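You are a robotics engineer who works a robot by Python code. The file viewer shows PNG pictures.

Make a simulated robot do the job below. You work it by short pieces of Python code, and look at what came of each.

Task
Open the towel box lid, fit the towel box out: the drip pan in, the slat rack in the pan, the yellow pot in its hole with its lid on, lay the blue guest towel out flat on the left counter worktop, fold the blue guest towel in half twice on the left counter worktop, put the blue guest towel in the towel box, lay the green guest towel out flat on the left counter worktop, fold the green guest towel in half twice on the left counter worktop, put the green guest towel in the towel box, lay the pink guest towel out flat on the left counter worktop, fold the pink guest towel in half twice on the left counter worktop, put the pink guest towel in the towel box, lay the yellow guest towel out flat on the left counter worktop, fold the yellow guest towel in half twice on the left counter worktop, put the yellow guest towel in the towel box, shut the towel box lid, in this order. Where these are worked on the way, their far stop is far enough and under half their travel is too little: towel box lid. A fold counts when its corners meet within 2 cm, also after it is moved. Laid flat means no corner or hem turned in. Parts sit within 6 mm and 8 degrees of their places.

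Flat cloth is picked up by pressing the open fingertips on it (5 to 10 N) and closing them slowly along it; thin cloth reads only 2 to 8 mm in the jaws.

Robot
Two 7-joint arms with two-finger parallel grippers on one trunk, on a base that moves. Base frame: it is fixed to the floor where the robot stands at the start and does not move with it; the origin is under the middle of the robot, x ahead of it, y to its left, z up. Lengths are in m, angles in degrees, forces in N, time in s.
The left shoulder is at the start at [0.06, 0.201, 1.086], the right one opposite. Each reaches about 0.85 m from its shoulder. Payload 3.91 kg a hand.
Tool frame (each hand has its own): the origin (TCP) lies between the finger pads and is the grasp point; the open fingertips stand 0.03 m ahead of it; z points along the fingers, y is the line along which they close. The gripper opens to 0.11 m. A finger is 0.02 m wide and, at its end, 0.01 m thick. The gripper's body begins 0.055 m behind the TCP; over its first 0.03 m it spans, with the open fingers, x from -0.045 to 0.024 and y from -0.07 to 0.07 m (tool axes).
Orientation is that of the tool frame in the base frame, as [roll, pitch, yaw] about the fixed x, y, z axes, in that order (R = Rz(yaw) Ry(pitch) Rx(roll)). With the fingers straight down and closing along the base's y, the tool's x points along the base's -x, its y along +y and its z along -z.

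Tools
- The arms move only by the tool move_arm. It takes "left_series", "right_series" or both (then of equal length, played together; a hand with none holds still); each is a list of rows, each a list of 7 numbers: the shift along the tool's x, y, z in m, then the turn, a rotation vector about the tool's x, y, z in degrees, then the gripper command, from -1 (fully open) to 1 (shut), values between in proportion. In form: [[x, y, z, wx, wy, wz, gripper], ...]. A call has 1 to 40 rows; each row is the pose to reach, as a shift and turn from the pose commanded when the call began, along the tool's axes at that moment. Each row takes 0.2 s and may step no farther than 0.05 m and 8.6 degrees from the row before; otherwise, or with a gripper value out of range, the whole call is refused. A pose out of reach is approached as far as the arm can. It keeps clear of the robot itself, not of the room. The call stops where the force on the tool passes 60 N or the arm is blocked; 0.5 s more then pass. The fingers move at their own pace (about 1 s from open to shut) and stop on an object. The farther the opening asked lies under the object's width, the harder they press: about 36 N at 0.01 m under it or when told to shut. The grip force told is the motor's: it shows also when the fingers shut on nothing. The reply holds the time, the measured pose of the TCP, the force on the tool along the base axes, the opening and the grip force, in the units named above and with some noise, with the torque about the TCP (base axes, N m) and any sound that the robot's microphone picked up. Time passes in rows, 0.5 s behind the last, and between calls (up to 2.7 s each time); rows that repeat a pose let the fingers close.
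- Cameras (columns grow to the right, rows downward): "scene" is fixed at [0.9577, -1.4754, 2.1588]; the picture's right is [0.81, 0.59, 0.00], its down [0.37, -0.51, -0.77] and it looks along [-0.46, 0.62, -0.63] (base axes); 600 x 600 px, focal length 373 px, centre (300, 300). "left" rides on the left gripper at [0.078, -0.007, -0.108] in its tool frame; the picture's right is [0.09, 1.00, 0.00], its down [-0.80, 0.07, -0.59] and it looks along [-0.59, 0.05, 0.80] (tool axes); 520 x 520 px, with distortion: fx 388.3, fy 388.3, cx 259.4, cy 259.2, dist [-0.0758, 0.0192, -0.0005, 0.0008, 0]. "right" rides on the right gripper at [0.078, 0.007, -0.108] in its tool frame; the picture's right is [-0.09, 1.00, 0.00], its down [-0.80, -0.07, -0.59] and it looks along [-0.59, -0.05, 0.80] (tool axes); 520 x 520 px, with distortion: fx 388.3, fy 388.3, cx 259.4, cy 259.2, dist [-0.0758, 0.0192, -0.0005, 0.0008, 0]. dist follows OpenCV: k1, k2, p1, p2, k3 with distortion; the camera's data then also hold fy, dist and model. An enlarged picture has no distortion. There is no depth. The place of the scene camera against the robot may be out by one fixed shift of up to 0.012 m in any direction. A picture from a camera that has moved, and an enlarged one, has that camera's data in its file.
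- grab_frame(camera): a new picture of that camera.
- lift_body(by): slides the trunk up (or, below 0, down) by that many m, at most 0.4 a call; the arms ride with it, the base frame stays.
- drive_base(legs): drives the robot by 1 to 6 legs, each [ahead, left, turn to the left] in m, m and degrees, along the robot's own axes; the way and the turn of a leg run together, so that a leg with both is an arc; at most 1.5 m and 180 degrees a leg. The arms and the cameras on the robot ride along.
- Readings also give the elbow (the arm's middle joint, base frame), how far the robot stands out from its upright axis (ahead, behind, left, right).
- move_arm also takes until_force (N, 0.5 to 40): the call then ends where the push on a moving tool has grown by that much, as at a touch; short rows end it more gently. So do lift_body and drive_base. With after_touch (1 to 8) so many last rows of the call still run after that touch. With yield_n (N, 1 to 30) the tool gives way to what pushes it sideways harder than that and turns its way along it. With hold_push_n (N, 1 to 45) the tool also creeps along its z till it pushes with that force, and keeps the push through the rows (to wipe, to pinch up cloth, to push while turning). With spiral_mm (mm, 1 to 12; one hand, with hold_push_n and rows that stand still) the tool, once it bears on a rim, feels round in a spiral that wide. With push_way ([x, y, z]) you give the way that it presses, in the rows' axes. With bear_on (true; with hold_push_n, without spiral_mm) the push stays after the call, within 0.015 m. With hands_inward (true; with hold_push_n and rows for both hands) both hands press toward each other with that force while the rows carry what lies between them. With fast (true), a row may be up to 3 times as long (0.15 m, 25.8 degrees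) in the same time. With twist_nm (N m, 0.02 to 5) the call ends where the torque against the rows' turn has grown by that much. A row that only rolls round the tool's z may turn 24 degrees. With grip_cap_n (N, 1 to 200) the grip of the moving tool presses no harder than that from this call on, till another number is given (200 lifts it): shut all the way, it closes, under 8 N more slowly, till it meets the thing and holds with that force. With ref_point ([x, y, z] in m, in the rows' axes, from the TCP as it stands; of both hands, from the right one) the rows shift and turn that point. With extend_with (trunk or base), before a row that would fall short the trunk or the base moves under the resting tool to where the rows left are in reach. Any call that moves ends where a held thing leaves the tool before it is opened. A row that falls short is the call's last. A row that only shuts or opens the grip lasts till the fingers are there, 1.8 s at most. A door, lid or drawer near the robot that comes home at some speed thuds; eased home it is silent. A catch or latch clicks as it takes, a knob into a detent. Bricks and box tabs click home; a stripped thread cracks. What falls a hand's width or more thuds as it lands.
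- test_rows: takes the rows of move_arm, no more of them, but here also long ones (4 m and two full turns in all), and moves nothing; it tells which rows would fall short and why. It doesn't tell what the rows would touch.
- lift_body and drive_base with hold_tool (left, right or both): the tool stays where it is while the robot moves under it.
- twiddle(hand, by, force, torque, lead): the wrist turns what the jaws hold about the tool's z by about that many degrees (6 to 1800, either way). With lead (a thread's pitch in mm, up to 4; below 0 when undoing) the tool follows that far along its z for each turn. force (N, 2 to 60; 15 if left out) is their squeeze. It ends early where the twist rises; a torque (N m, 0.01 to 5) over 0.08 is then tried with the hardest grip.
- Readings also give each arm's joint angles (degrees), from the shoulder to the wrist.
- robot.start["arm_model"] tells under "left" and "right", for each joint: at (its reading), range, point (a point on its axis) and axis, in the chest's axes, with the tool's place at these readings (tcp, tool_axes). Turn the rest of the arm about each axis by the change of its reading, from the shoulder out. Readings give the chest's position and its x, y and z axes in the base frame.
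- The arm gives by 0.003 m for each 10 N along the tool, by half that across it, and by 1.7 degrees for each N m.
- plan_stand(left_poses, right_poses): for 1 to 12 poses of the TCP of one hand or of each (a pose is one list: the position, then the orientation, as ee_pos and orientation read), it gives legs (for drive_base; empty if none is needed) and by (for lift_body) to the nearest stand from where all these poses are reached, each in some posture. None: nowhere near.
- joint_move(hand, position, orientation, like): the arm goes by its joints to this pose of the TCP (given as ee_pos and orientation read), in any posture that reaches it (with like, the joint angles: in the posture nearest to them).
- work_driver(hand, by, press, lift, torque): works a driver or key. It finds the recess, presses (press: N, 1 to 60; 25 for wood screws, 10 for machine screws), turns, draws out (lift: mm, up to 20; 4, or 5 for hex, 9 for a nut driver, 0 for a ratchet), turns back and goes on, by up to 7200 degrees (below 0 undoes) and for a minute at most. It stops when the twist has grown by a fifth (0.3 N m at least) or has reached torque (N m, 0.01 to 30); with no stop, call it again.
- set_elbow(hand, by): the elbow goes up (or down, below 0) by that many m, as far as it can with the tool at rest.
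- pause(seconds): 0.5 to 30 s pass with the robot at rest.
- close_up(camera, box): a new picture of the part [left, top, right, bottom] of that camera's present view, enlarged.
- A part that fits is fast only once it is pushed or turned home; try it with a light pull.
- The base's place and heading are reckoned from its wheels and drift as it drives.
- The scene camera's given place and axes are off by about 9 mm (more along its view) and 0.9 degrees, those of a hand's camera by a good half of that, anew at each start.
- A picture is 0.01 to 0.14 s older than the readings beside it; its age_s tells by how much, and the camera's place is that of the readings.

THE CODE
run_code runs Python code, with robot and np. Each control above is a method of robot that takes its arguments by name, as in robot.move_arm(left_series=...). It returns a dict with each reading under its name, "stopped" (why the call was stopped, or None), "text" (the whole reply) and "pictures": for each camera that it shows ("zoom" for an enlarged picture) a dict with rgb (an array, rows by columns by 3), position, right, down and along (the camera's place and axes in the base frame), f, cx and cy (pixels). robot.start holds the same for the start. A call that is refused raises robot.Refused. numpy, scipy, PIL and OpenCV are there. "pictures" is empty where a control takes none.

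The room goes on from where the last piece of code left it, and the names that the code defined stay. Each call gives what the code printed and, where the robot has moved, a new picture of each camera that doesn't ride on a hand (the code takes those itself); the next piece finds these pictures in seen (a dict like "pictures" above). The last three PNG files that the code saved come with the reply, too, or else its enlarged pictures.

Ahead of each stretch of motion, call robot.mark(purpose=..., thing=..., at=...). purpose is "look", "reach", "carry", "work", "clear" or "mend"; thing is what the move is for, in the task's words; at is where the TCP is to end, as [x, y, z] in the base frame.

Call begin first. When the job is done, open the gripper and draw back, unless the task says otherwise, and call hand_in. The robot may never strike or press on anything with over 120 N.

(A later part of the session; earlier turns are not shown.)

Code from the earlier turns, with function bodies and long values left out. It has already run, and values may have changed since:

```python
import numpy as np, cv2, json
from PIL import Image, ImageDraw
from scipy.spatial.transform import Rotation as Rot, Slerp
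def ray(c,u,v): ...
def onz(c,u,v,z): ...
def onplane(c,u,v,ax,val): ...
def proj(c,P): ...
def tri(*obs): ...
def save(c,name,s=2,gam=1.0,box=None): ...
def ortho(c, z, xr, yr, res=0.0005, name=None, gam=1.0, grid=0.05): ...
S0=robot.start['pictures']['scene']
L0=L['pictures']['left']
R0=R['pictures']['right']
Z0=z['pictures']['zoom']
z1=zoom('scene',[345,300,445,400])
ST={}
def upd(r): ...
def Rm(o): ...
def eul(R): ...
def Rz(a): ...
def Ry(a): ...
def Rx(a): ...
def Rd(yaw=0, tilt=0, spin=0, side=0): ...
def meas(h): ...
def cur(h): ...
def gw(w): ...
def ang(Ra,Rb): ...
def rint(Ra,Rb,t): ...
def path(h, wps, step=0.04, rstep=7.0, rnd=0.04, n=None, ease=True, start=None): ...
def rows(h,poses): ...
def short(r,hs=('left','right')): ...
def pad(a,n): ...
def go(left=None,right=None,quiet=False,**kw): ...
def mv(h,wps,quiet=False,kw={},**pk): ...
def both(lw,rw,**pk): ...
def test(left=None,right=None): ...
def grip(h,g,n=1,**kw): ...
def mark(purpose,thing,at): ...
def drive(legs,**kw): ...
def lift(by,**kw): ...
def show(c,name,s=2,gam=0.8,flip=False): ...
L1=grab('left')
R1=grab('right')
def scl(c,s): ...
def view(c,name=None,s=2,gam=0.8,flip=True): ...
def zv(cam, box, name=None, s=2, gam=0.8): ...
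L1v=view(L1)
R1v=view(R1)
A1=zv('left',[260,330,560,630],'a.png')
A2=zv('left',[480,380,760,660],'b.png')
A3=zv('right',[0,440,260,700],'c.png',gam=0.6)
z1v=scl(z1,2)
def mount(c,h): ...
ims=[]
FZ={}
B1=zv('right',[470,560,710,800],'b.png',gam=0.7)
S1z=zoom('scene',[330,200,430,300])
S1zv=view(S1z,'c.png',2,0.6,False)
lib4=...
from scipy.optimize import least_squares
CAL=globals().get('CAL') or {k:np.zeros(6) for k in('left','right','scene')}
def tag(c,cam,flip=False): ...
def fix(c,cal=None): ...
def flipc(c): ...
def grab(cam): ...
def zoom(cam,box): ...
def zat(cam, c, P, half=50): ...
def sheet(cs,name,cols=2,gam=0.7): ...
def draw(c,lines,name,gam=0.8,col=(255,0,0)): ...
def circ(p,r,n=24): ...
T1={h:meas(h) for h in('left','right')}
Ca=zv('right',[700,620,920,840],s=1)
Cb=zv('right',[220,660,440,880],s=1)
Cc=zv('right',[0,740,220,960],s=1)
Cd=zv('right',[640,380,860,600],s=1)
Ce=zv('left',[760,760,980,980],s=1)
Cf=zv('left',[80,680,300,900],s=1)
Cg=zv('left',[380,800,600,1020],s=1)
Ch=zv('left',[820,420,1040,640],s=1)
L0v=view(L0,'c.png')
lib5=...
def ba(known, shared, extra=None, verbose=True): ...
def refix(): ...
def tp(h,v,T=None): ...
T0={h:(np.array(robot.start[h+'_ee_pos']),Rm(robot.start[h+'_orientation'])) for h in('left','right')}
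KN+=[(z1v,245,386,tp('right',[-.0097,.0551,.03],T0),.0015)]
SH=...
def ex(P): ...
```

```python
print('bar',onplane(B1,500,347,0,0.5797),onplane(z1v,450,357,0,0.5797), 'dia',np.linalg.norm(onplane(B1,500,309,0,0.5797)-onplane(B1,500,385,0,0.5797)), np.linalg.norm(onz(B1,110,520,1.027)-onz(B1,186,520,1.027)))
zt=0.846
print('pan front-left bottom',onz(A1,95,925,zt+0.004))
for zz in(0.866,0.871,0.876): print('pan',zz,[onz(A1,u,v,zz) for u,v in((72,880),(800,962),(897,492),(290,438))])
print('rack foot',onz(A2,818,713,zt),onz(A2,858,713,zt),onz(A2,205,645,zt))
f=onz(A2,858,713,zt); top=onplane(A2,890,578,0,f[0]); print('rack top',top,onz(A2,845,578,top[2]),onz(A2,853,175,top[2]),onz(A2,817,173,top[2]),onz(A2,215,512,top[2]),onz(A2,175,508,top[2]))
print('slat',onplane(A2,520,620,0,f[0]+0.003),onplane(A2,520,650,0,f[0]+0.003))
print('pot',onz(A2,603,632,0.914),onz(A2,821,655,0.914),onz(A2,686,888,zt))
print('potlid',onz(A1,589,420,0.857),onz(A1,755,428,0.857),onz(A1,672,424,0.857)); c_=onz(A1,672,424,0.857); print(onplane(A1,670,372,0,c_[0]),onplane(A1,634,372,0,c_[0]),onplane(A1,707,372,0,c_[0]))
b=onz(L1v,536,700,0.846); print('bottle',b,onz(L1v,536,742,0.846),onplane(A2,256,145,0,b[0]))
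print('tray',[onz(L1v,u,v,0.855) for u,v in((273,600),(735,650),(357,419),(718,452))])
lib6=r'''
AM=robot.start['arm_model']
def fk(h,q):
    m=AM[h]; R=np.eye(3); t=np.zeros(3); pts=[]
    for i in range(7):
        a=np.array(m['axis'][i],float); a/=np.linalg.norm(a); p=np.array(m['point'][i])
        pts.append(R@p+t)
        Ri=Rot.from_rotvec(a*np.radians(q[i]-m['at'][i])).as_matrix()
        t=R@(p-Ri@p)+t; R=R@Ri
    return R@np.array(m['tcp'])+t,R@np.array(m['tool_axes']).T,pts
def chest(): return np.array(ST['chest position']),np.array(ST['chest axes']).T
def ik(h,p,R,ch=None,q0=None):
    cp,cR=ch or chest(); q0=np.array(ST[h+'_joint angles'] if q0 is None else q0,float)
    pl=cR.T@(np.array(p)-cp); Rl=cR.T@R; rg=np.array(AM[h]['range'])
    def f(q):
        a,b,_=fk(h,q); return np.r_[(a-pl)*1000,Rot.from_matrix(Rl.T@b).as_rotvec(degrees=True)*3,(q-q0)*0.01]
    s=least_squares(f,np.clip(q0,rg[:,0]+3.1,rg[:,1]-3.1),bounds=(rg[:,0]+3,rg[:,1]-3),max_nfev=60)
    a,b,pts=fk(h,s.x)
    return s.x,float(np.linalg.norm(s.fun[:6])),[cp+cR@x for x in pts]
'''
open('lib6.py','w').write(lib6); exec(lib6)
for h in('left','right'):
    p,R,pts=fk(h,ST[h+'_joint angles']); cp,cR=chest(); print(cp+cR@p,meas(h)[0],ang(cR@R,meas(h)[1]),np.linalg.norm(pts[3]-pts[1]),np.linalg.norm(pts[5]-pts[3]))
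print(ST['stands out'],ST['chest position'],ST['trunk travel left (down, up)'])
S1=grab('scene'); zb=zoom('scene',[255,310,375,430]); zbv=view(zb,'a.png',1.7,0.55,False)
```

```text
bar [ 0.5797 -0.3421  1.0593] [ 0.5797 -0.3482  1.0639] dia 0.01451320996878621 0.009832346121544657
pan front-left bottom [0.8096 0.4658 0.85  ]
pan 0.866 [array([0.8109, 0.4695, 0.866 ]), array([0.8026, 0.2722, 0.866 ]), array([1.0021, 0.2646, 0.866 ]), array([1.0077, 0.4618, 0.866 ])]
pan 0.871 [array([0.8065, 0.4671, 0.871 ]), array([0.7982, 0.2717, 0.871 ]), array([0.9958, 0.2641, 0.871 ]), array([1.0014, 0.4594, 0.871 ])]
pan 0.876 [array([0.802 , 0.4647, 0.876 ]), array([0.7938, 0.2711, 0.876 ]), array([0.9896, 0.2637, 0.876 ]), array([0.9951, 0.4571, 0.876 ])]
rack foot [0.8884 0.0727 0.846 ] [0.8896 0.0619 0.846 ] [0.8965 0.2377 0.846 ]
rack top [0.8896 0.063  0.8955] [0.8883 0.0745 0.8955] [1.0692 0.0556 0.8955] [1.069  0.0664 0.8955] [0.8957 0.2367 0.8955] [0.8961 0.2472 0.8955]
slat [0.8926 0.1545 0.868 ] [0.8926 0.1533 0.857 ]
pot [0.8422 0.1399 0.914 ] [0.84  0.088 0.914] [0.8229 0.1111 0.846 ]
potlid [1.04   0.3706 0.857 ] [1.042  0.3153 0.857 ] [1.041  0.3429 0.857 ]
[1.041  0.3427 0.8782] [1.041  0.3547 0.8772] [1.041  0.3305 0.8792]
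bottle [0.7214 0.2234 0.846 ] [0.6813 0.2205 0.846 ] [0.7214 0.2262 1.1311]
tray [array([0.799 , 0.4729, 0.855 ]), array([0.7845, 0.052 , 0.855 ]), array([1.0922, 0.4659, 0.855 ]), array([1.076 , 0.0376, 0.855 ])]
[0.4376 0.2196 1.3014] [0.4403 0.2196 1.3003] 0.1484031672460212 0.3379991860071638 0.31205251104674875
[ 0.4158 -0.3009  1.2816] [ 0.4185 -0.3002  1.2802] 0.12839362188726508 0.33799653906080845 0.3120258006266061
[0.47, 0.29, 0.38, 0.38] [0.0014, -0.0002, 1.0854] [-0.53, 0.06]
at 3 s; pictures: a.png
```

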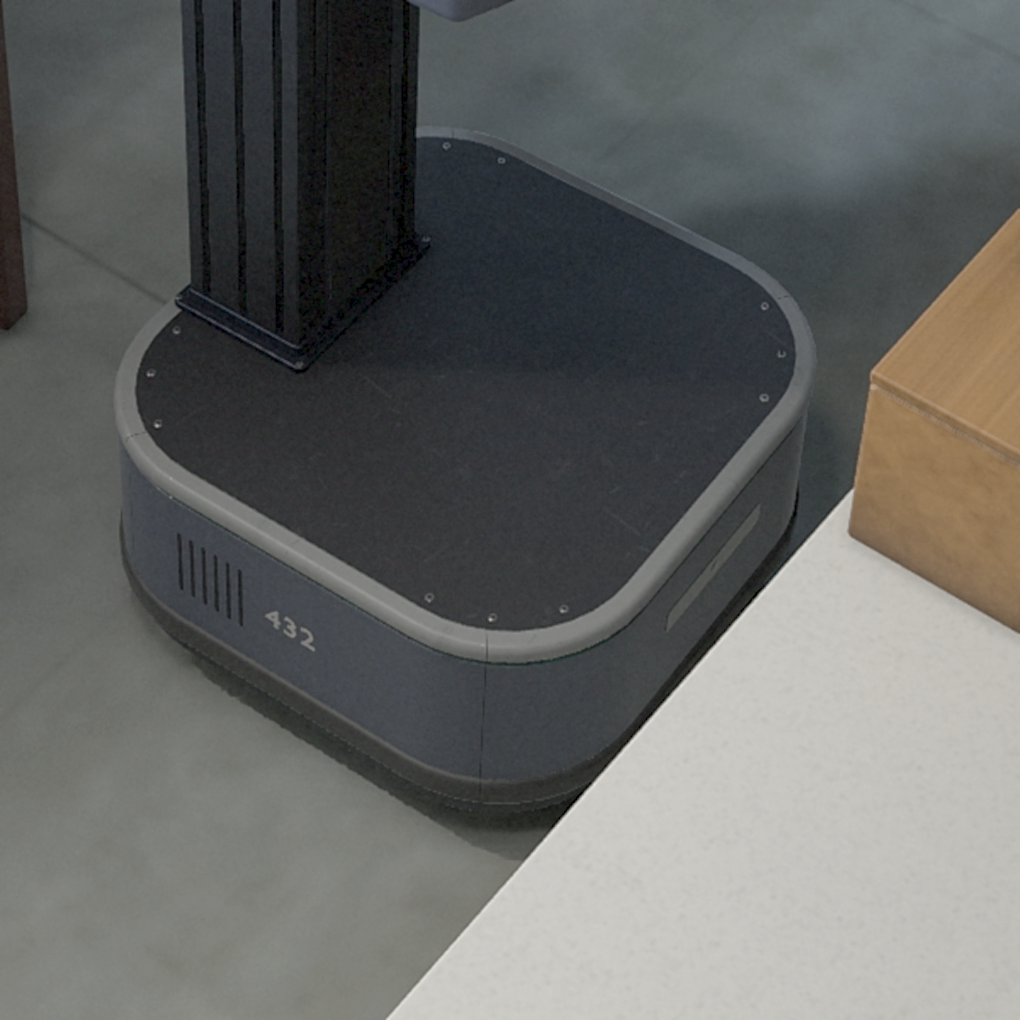

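```python
print('base front',onz(zbv,735,490,0.28),onz(zbv,815,370,0.28),onz(zbv,485,655,0.28),'floor',onz(zbv,700,650,0.03))
BYAW=-2.25
BOX0=np.array([0.5503,-0.4971,0.9074])   # front right bottom corner
def bx(x,y,z): return BOX0+Rz(BYAW)@np.array([x,y,z])
HX,HZ=0.220,0.1115
def lidf(th):
    t=np.radians(th); return Rz(BYAW)@np.array([-np.cos(t),0,np.sin(t)]),Rz(BYAW)@np.array([np.sin(t),0,np.cos(t)]),Rz(BYAW)@np.array([0,1.,0])
def lidp(th,r,y,n_):
    e,n,a=lidf(th); return bx(HX,y,HZ)+r*e+n_*n
print(Rz(-BYAW)@(np.array([0.5797,-0.3425,1.060])-BOX0))
def hpose(th,pitch,back=0,spin=90):
    R=Rd(BYAW,90-pitch,spin); return lidp(th,0.1967,0.1555,0.0411)-R[:,2]*(0.016+back),R
def epose(th,back=0,r=0.16):
    e,n,a=lidf(th); R=np.stack([-e,n,-a],1); return lidp(th,r,0.31,0.004)+a*(0.005+back),R
print(np.linalg.det(epose(60)[1]))
for b in((0.20,-0.10),(0.23,-0.10),(0.23,-0.05)):
    ch=(np.array([b[0],b[1],1.0854]),np.eye(3)); print(b)
    for sp in(90,-90):
      q=None
      for th,pi,bk in((0,55,0.06),(0,55,0),(30,55,0),(60,55,0),(60,55,0.06)):
        q,e_,pts=ik('right',*hpose(th,pi,bk,sp),ch,q); print(' R',sp,th,q.round(0),round(e_,1),pts[3])
    q=None
    for th,bk in((60,0.06),(60,0),(90,0),(110,0),(110,0.05)):
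        q,e_,pts=ik('left',*epose(th,bk),ch,q); print(' L',th,q.round(0),round(e_,1),pts[3])
```

```text
base front [ 0.2521 -0.0202  0.28  ] [0.2392 0.1228 0.28  ] [ 0.1869 -0.2605  0.28  ] floor [0.223  0.0104 0.03  ]
[0.0233 0.1556 0.1526]
0.9999999999999998
(0.2, -0.1)
 R 90 0 [-38. -23. -17. 133. -48.  51. -49.] 0.0 [ 0.1506 -0.4848  1.3488]
 R 90 0 [-33. -12. -24. 135. -55.  34. -45.] 0.0 [ 0.1995 -0.4506  1.3834]
 R 90 30 [-38. -10. -23. 115. -41.  49. -59.] 0.0 [ 0.2126 -0.449   1.3865]
 R 90 60 [-33.   5. -24.  92. -27.  53. -73.] 0.0 [ 0.2811 -0.4023  1.4075]
 R 90 60 [-37.  -1. -21.  89. -30.  64. -71.] 0.0 [ 0.2531 -0.4204  1.4021]
 R -90 0 [ 18. -24.  22. 133. -20.  37. 103.] 0.0 [ 0.1244 -0.3671  1.3893]
 R -90 0 [ 27. -12.  28. 135. -34.  25. 116.] 0.0 [ 0.1929 -0.3845  1.4069]
 R -90 30 [ 23. -10.  29. 115. -26.  43. 108.] 0.0 [ 0.2012 -0.3939  1.4059]
 R -90 60 [ 17.   5.  31.  92. -34.  55. 112.] 0.0 [ 0.2861 -0.4256  1.3988]
 R -90 60 [ 16.  -1.  32.  89. -29.  63. 108.] 0.0 [ 0.2516 -0.4161  1.4037]
 L 60 [ 37.  80.  90.  89. -20.  44. -96.] 0.0 [0.5252 0.3074 1.0722]
 L 60 [ 29.  81.  87.  87. -22.  38. -95.] 0.0 [0.5503 0.2703 1.0798]
 L 90 [ 18.  79.  83.  64. -13.  50. -73.] 0.0 [0.5725 0.2218 1.1099]
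 L 110 [ 10.  81.  80.  44.  -9.  61. -59.] 0.0 [0.587  0.1722 1.1139]
 L 110 [ 15.  80.  80.  45.  -8.  65. -59.] 0.0 [0.5787 0.2036 1.1127]
(0.23, -0.1)
 R 90 0 [-40. -30. -15. 136. -49.  57. -47.] 0.0 [ 0.1584 -0.5053  1.3224]
 R 90 0 [-37. -19. -24. 139. -57.  39. -42.] 0.0 [ 0.1999 -0.4724  1.3638]
 R 90 30 [-42. -16. -23. 119. -44.  53. -55.] 0.0 [ 0.2194 -0.4712  1.37  ]
 R 90 60 [-39.  -1. -27.  97. -31.  55. -70.] 0.0 [ 0.2847 -0.4194  1.4025]
 R 90 60 [-42.  -6. -22.  94. -34.  66. -67.] 0.0 [ 0.2601 -0.4396  1.393 ]
 R -90 0 [ 25. -33.  24. 136.  -8.  39.  91.] 0.0 [ 0.1192 -0.3268  1.3776]
 R -90 0 [ 36. -21.  33. 139. -15.  23.  98.] 0.0 [ 0.1882 -0.3434  1.406 ]
 R -90 30 [ 34. -19.  36. 119. -14.  42.  97.] 0.0 [ 0.1969 -0.3535  1.4071]
 R -90 60 [ 30.  -1.  42.  97. -30.  54. 110.] 0.0 [ 0.2837 -0.4158  1.4038]
 R -90 60 [ 28.  -8.  40.  94. -23.  62. 104.] 0.0 [ 0.247  -0.3964  1.4076]
 L 60 [ 39.  85.  97.  96. -32.  43. -86.] 0.0 [0.5487 0.3109 1.0392]
 L 60 [ 31.  85.  93.  95. -35.  36. -84.] 0.0 [0.5756 0.2749 1.0517]
 L 90 [ 22.  83.  90.  73. -24.  47. -65.] 0.0 [0.5977 0.2359 1.0826]
 L 110 [ 16.  84.  88.  56. -19.  55. -52.] 0.0 [0.6114 0.1985 1.0906]
 L 110 [ 21.  82.  89.  57. -18.  60. -53.] 0.0 [0.6004 0.2295 1.0881]
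(0.23, -0.05)
 R 90 0 [-40. -36. -24. 134. -50.  58. -58.] 0.0 [ 0.1355 -0.467   1.2971]
 R 90 0 [-40. -25. -36. 136. -57.  40. -55.] 0.0 [ 0.1771 -0.4431  1.3413]
 R 90 30 [-47. -21. -34. 117. -46.  54. -63.] 0.0 [ 0.2058 -0.4418  1.3529]
 R 90 60 [-45.  -2. -39.  96. -28.  54. -79.] 0.0 [ 0.2769 -0.3769  1.3994]
 R 90 60 [-46.  -9. -32.  92. -33.  66. -75.] 0.0 [ 0.2511 -0.4016  1.3864]
 R -90 0 [ 20. -31.   9. 134. -10.  39.  81.] 0.0 [ 0.1218 -0.2948  1.377 ]
 R -90 0 [ 25. -19.  12. 136. -15.  24.  85.] 0.0 [ 0.1861 -0.3171  1.4013]
 R -90 30 [ 24. -17.  18. 117. -15.  42.  89.] 0.0 [ 0.1958 -0.3252  1.4025]
 R -90 60 [ 20.  -2.  23.  96. -24.  53.  98.] 0.0 [ 0.2758 -0.3636  1.4044]
 R -90 60 [ 19.  -8.  23.  92. -20.  61.  95.] 0.0 [ 0.2425 -0.352   1.4053]
 L 60 [ 32.  86.  94.  95. -36.  38. -84.] 0.0 [0.5723 0.3291 1.0458]
 L 60 [ 24.  86.  90.  92. -38.  32. -82.] 0.0 [0.5958 0.2875 1.0588]
 L 90 [ 16.  85.  90.  70. -27.  43. -64.] 0.0 [0.6115 0.2481 1.0846]
 L 110 [  9.  86.  88.  52. -21.  53. -52.] 0.0 [0.6205 0.2098 1.0912]
 L 110 [ 15.  84.  89.  55. -21.  56. -52.] 0.0 [0.6122 0.2458 1.0878]
at 3 s; pictures: none, as the robot has not moved
```

```python
mark('reach','towel box lid',[0.65,-0.50,1.28])
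r=drive([[0.23,-0.20,0]])
L2=grab('left');R2=grab('right')
L2v=view(L2,'L.png');R2v=view(R2,'R.png',gam=0.7)
```

```text
t=5.3 stop=None
 l p=[0.6707, 0.0154, 1.2999] o=[180.0, 11.7, 179.6] F=[-0.1, -0.2, -0.2] M=[0.03, -0.01, 0.0] w=0.1102 gf=0.0 q=[-11.5, 9.4, 11.0, 69.0, -24.8, 97.2, 16.2]
 r p=[0.644, -0.5043, 1.2798] o=[180.0, 12.0, 179.5] F=[0.2, 0.3, -0.1] M=[-0.05, 0.01, -0.01] w=0.1102 gf=0.2 q=[-20.6, 2.2, -13.5, 75.3, -20.5, 92.2, 2.3]
[0.2244, -0.2003, -0.7] [0.47, 0.29, 0.38, 0.38] [0.2293, -0.2002, 1.0854]
at 5 s; pictures: scene, L.png, R.png
```

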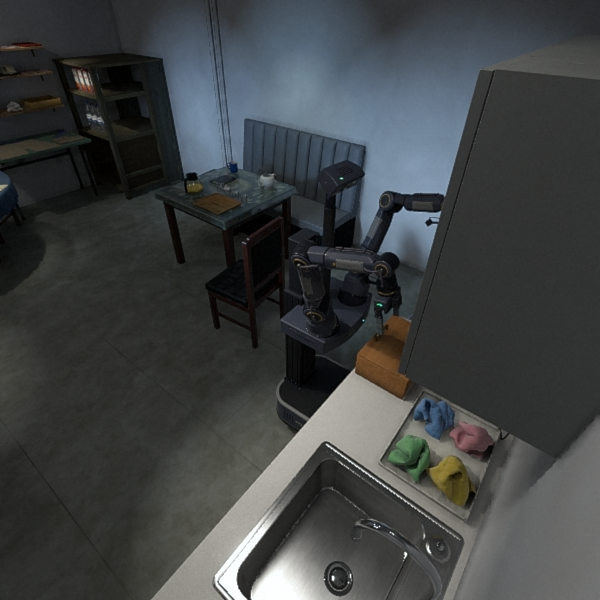

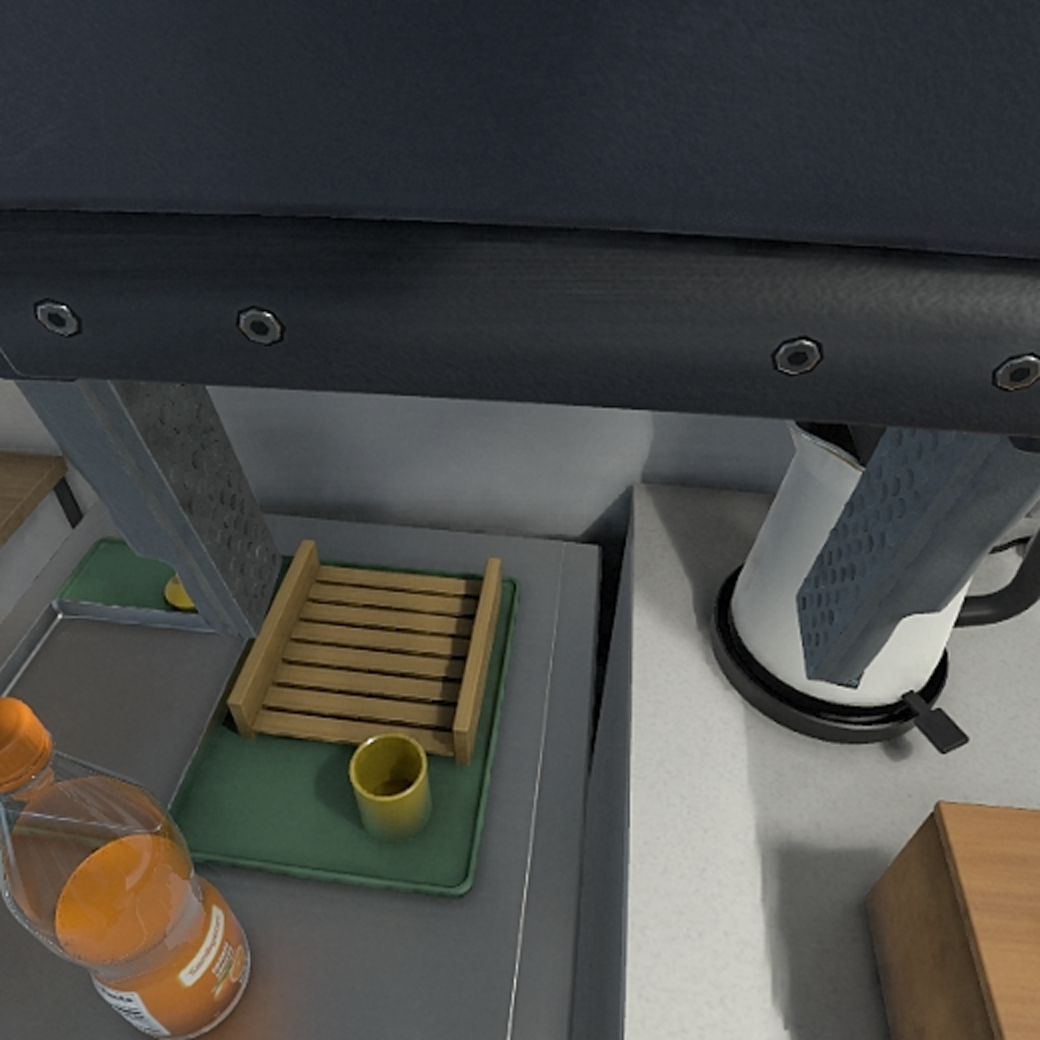

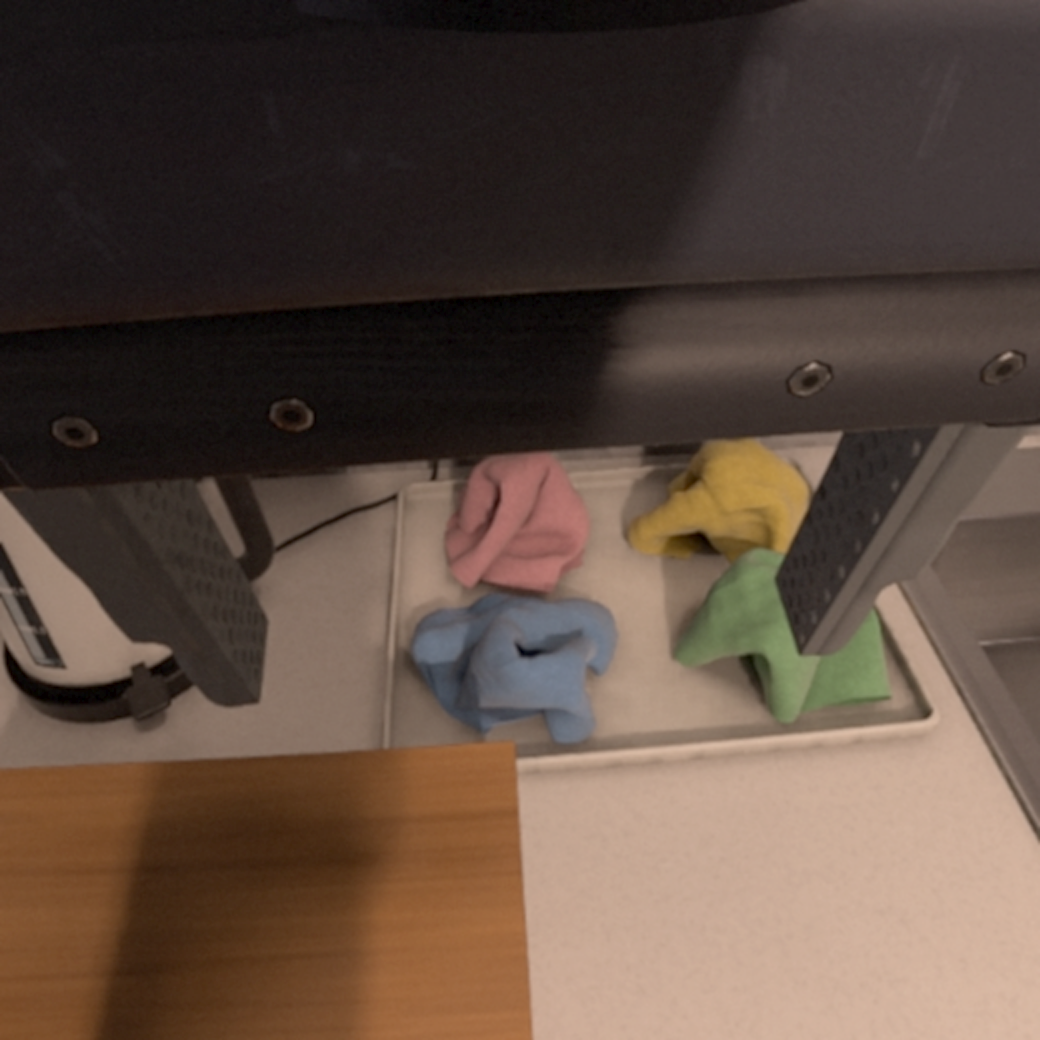

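```python
Da=zv('left',[820,740,1040,960],s=1); Db=zv('right',[400,640,620,860],s=1); Dc=zv('left',[780,380,1000,600],s=1); Dd=zv('left',[0,640,220,860],s=1)
sheet([Da,Db,Dc,Dd],'a.png')
De=zv('left',[200,520,540,860],'b.png')
print(proj(Da,bx(0.22,0.31,0.1192)),proj(Db,bx(0.22,0,0.1192)))
print('BL',onz(L2v,938,801,1.0266),bx(0.22,0.31,0.1192),'BR',onz(R2v,514,742,1.0266),bx(0.22,0,0.1192))
print('kettle base',[onz(L2v,u,v,0.91) for u,v in((713,630),(850,742),(948,680),(968,742))])
print('bottle cap',tri((L2v,8,722),(A2,256,145)))
print('pot',tri((L2v,389,767),(A2,712,643)))
print('rack',tri((L2v,501,559),(A2,853,175)),tri((L2v,470,727),(A2,890,578)))
print('spout',onplane(L2v,795,425,0,1.0),onplane(L2v,865,468,0,0.93))
```

```text
[264.3242 136.865 ] [270.5666 232.8973]
BL [ 0.7799 -0.197   1.0266] [ 0.7823 -0.196   1.0266] BR [ 0.7681 -0.5058  1.0266] [ 0.7701 -0.5057  1.0266]
kettle base [array([ 0.9861, -0.1226,  0.91  ]), array([ 0.889 , -0.2121,  0.91  ]), array([ 0.9508, -0.3039,  0.91  ]), array([ 0.8951, -0.301 ,  0.91  ])]
bottle cap (array([0.7254, 0.2254, 1.1265]), [0.0018, 0.0018])
pot (array([0.8411, 0.1131, 0.9131]), [0.001, 0.001])
rack (array([1.0598, 0.057 , 0.9011]), [0.0008, 0.0008]) (array([0.8876, 0.0632, 0.8969]), [0.0004, 0.0004])
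spout [ 1.     -0.1418  1.1035] [ 0.93   -0.1636  1.1247]
at 5 s; pictures: a.png, b.png
```

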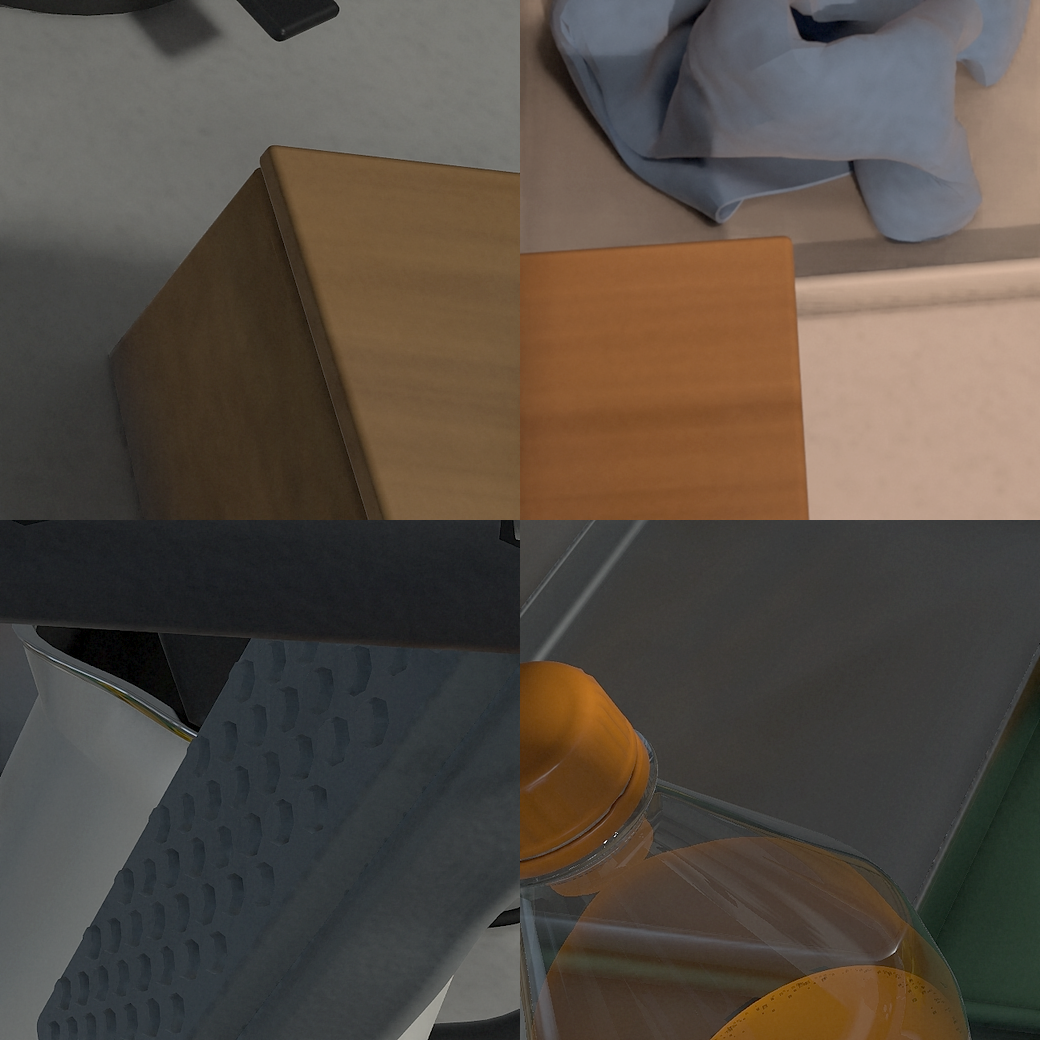

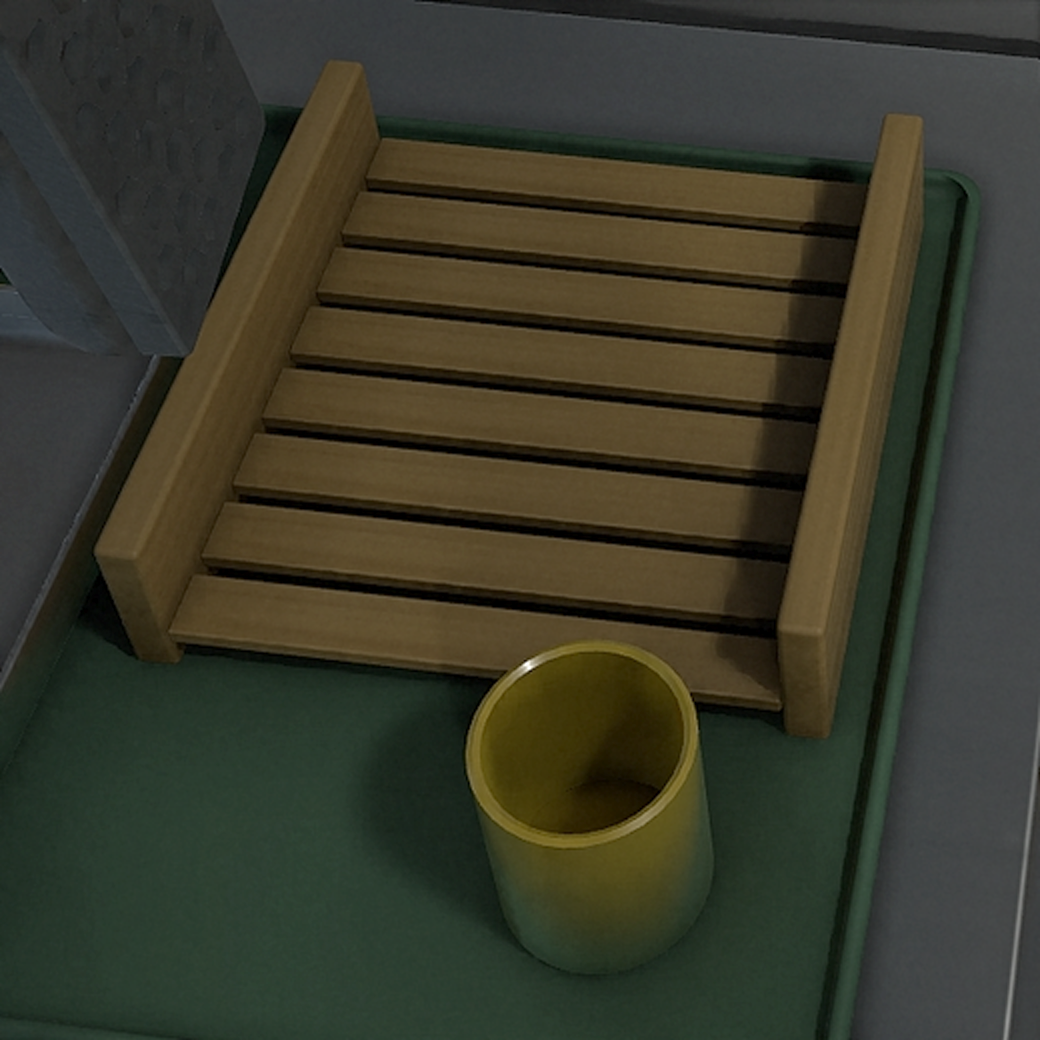

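```python
BOX0=BOX0+np.array([-0.002,-0.0005,0])
def epose(th,back=0,r=0.16,lean=25):
    e,n,a=lidf(th); l=np.radians(lean); zt=-a*np.cos(l)-e*np.sin(l); R=np.stack([np.cross(n,zt),n,zt],1)
    return lidp(th,r,0.31,0.004)-zt*(0.003+back),R
m=both([(*epose(60,0.065),gw(0.05))],[(*hpose(0,55,0.045),gw(0.03))])
test(**m)
mark('reach','towel box lid',hpose(0,55,0.045)[0])
go(**m)
print(ST['left_elbow'],ST['right_elbow'])
R3=grab('right');R3v=view(R3);L3=grab('left');L3v=view(L3,'L.png')
hb=[lidp(0,0.1967,0.1555+s,0.0411) for s in(-0.035,0.035)]
draw(R3v,[hb,[lidp(0,0.1967,0.1555+0.045,0.0077)],[bx(0,0,0.1192),bx(0,0.31,0.1192),bx(0.22,0.31,0.1192)]],'R.png',0.7)
```

```text
every row is in reach
t=10.4 stop=None
 l p=[0.6906, -0.1313, 1.1852] o=[126.0, 51.6, 40.6] F=[-0.8, 0.5, 0.0] M=[-0.02, -0.05, 0.08] w=0.0511 gf=0.1 q=[2.4, 14.7, 3.8, 102.5, 55.0, 61.0, -140.0]
 r p=[0.5421, -0.341, 1.1103] o=[-145.0, -0.1, -92.2] F=[0.7, 0.1, 0.1] M=[-0.01, 0.11, -0.02] w=0.0292 gf=0.0 q=[-37.3, -12.4, 5.1, 135.8, -48.6, 52.1, -22.9]
  >> left joints allow a turn about the tool's z of: [30.0, -310.0] | right joints allow a turn about the tool's z of: [200.0, -150.0]
[0.376, 0.116, 1.391] [0.226, -0.556, 1.381]
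at 10 s; pictures: scene, L.png, R.png
```

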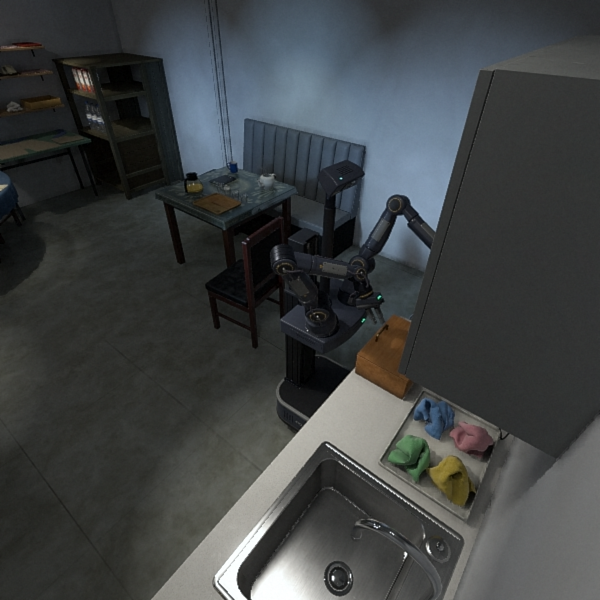

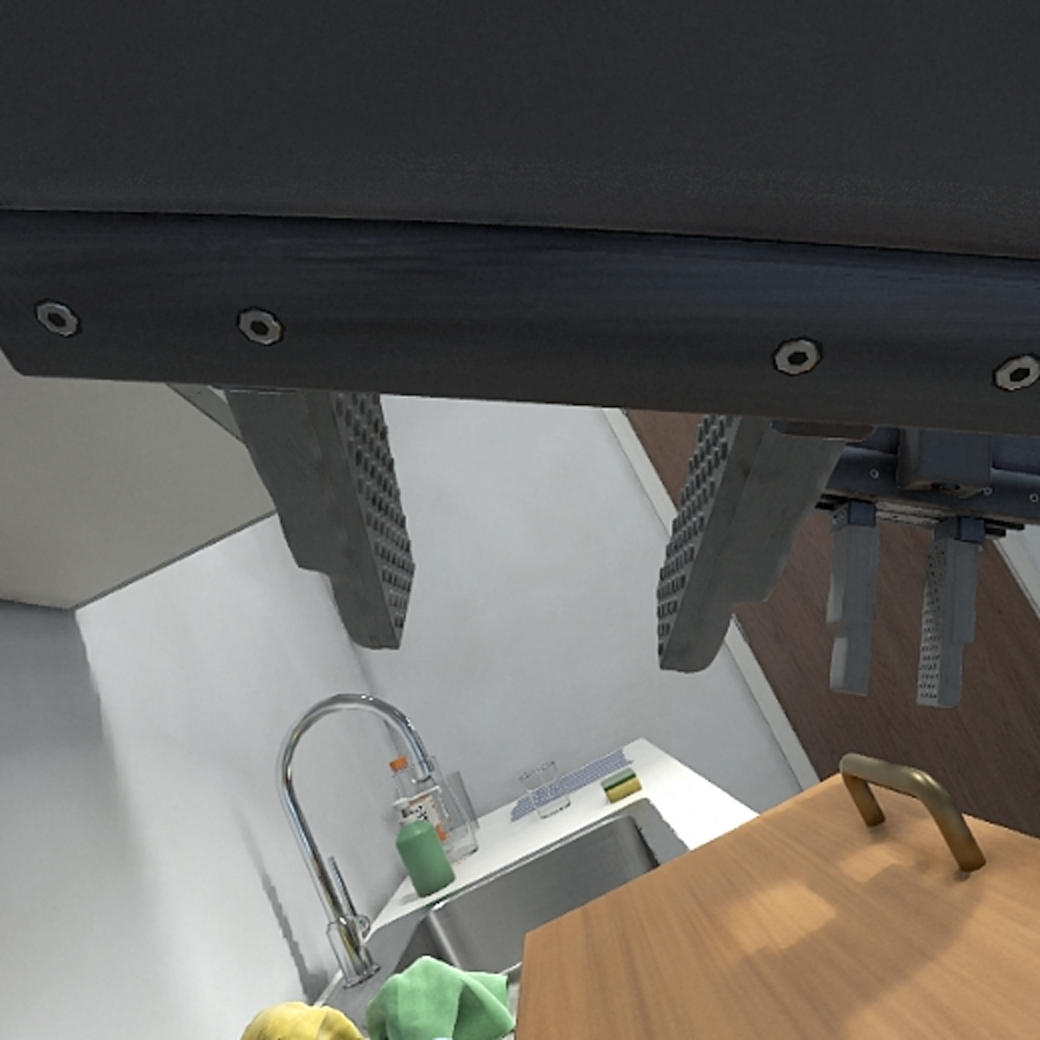

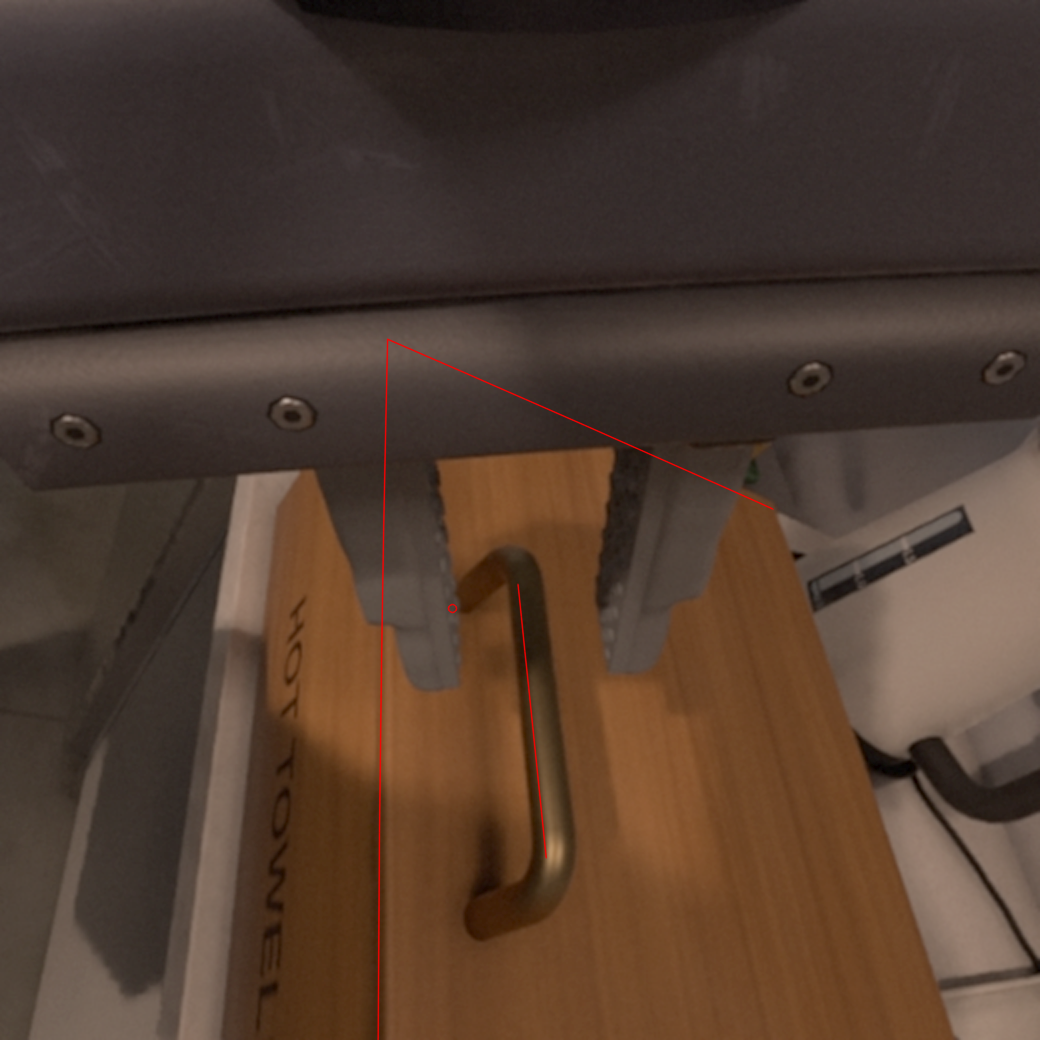

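```python
def line_from(obs):
    # each obs: camera and two pixels on a line -> planes; returns point and direction
    N=[];D=[]
    for c,a,b in obs:
        o,d1=ray(c,*a);_,d2=ray(c,*b);n=np.cross(d1,d2);n/=np.linalg.norm(n);N.append(n);D.append(n@o)
    N=np.array(N);D=np.array(D);d=np.linalg.svd(N)[2][-1];return N,D,d
N,D,d=line_from([(R3v,(527,600),(552,840)),(L3v,(862,768),(915,783))])
A=np.vstack([N,[0,1,0]]);bar=np.linalg.solve(A,np.r_[D,-0.343]);print(bar,d,Rz(-BYAW)@(bar-BOX0))
print('foot',tri((R3v,481,922),(L3v,874,817)),bx(0.0233,0.1105,0.1192))
print('cab',tri((L3v,76,610),(S0,555,457)))
print(onz(L3v,275,513,1.49),onz(L3v,165,385,1.49))
```

```text
[ 0.5791 -0.343   1.0613] [-0.0417 -0.9991 -0.0051] [0.0247 0.1557 0.1539]
foot (array([ 0.5766, -0.3863,  1.0326]), [0.0004, 0.0004]) [ 0.5759 -0.3881  1.0266]
cab (array([ 1.1415, -0.8907,  1.4688]), [0.0052, 0.0052])
[ 0.8899 -0.9462  1.49  ] [ 0.8557 -0.56    1.49  ]
at 10 s; pictures: none, as the robot has not moved
```

```python
def hpose(th,pitch,back=0,spin=90):
    R=Rd(BYAW,90-pitch,spin); return lidp(th,0.1953,0.1557,0.0424)-R[:,2]*(0.016+back),R
mark('reach','towel box lid',hpose(0,55)[0])
ps=path('right',[(*hpose(0,55),gw(0.026))],step=0.02)+[(*hpose(0,55),gw(0.013))]
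go(right=ps)
mark('work','towel box lid',hpose(60,55)[0])
go(right=[(*hpose(t,55),gw(0.013)) for t in (1,2.5,4.5,7,10,13,15)],until_force=12)
R4=grab('right');R4v=view(R4,'R.png',gam=0.7);L4=grab('left');L4v=view(L4)
draw(L4v,[[lidp(15,0,0,0.0077),lidp(15,0.22,0,0.0077),lidp(15,0.22,0.31,0.0077),lidp(15,0,0.31,0.0077)]],'L.png')
```

```text
t=12.3 stop=None
 r p=[0.5699, -0.3419, 1.0741] o=[-145.1, -0.1, -92.1] F=[0.3, 0.1, 0.1] M=[-0.02, 0.06, -0.02] w=0.0130 gf=0.1 q=[-33.1, -4.6, 1.9, 137.4, -57.8, 42.3, -17.0]
  >> right joints allow a turn about the tool's z of: [190.0, -150.0]
t=14.9 stop=None
 r p=[0.5867, -0.3431, 1.1243] o=[-145.2, -0.1, -92.2] F=[-1.6, 0.0, -0.6] M=[0.01, 0.12, -0.04] w=0.0133 gf=1.7 q=[-34.0, -6.9, 1.8, 128.4, -48.7, 49.7, -29.1]
  >> right joints allow a turn about the tool's z of: [200.0, -140.0]
at 15 s; pictures: scene, R.png, L.png
```

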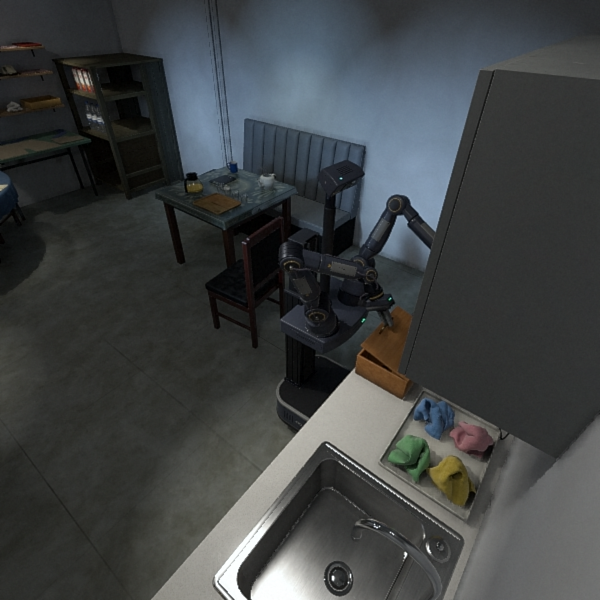

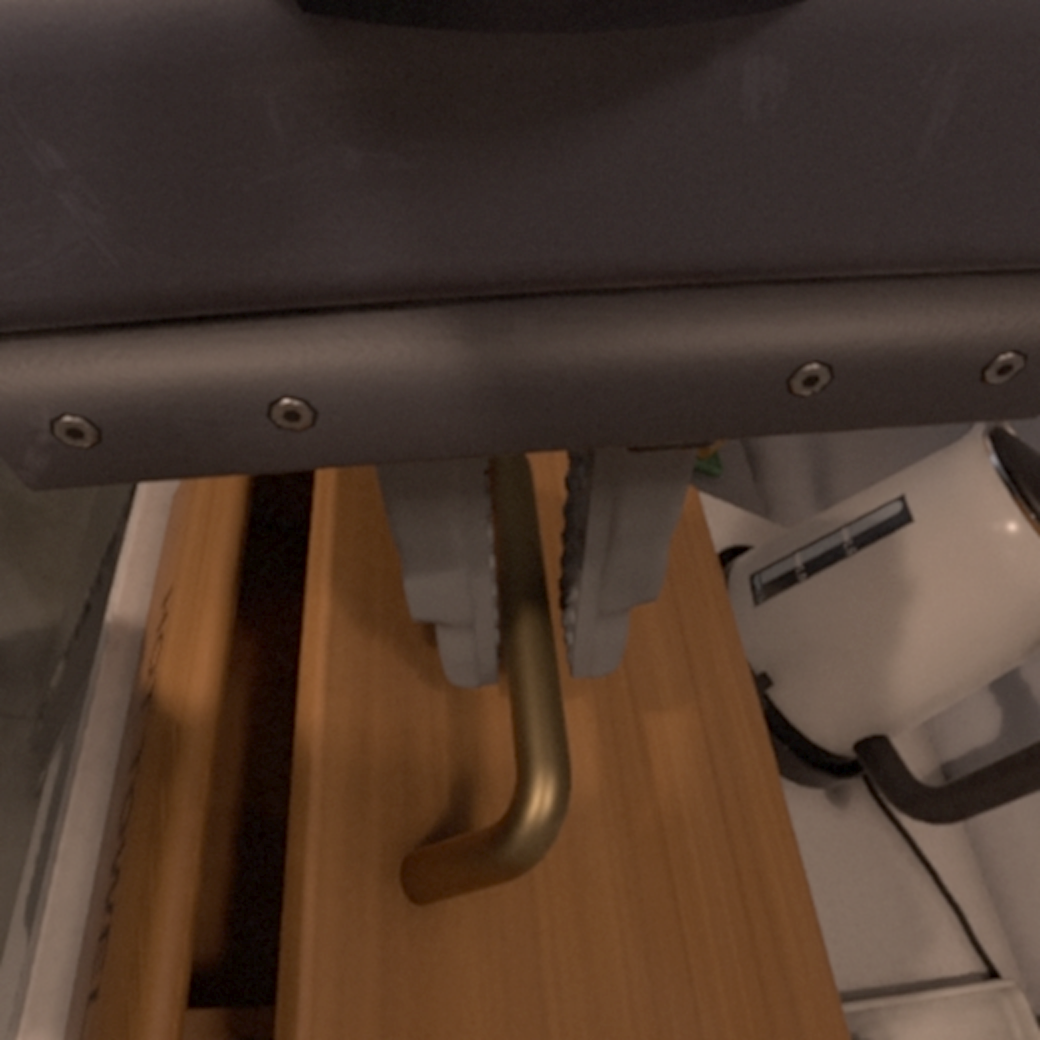

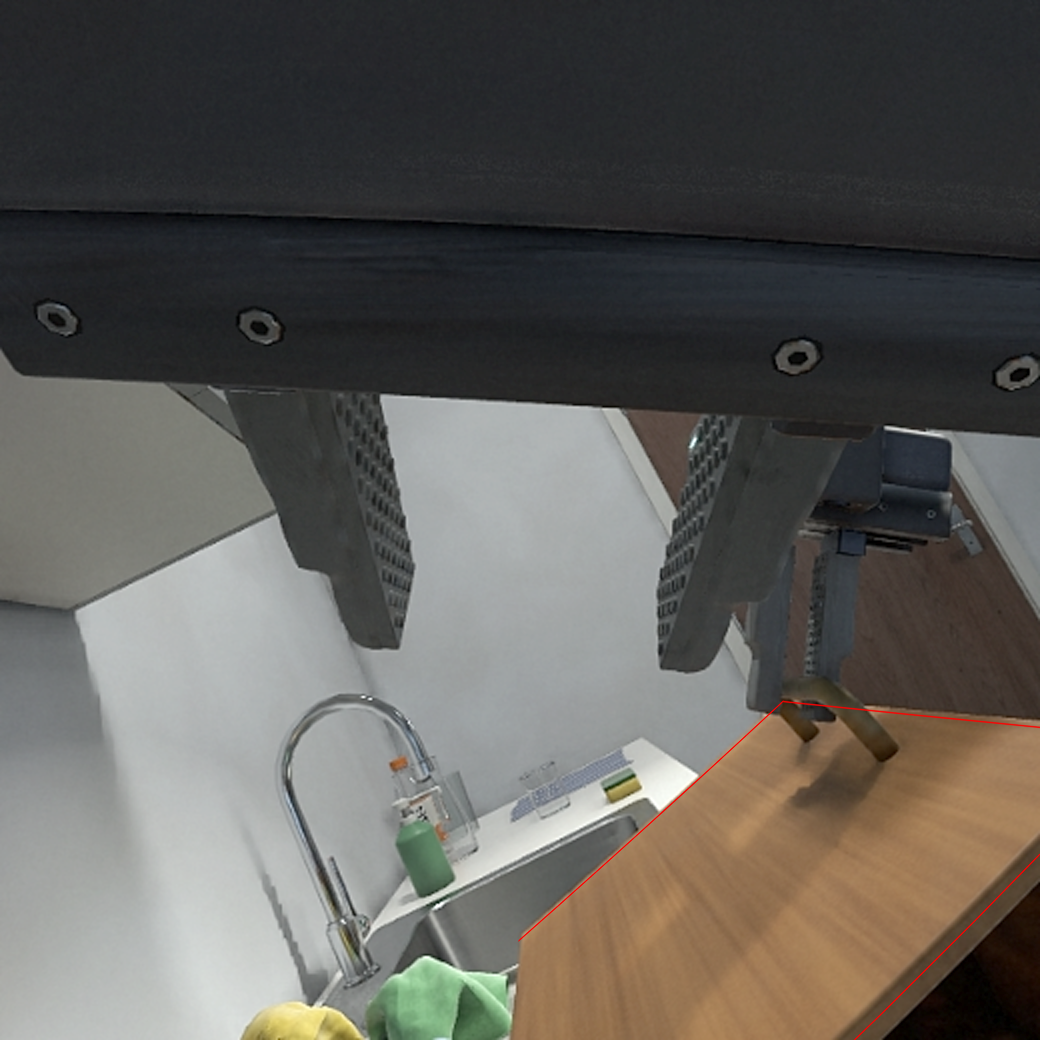

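```python
go(right=[(*hpose(t,55+max(0,t-40)*0.3),gw(0.013)) for t in (18,23,29,35,41,47,52,56,59,60)])
R5=grab('right');R5v=view(R5,'R.png',gam=0.6);L5=grab('left');L5v=view(L5)
def lidlines(th): return [[lidp(th,0,0,k),lidp(th,0.22,0,k),lidp(th,0.22,0.31,k),lidp(th,0,0.31,k)] for k in(0,0.0077)]
draw(L5v,lidlines(60),'L.png')
S5=zoom('scene',[335,280,435,380]);draw(view(S5,None,2,flip=False),lidlines(60),'a.png',0.6)
```

```text
t=17.4 stop=None
 r p=[0.7053, -0.3473, 1.223] o=[-151.2, -0.1, -92.2] F=[0.0, 0.1, -0.7] M=[-0.02, 0.05, -0.04] w=0.0130 gf=0.5 q=[-29.4, 9.0, -2.1, 91.4, -33.3, 64.7, -55.6]
  >> right joints allow a turn about the tool's z of: [230.0, -120.0]
at 17 s; pictures: scene, R.png, L.png, a.png
```

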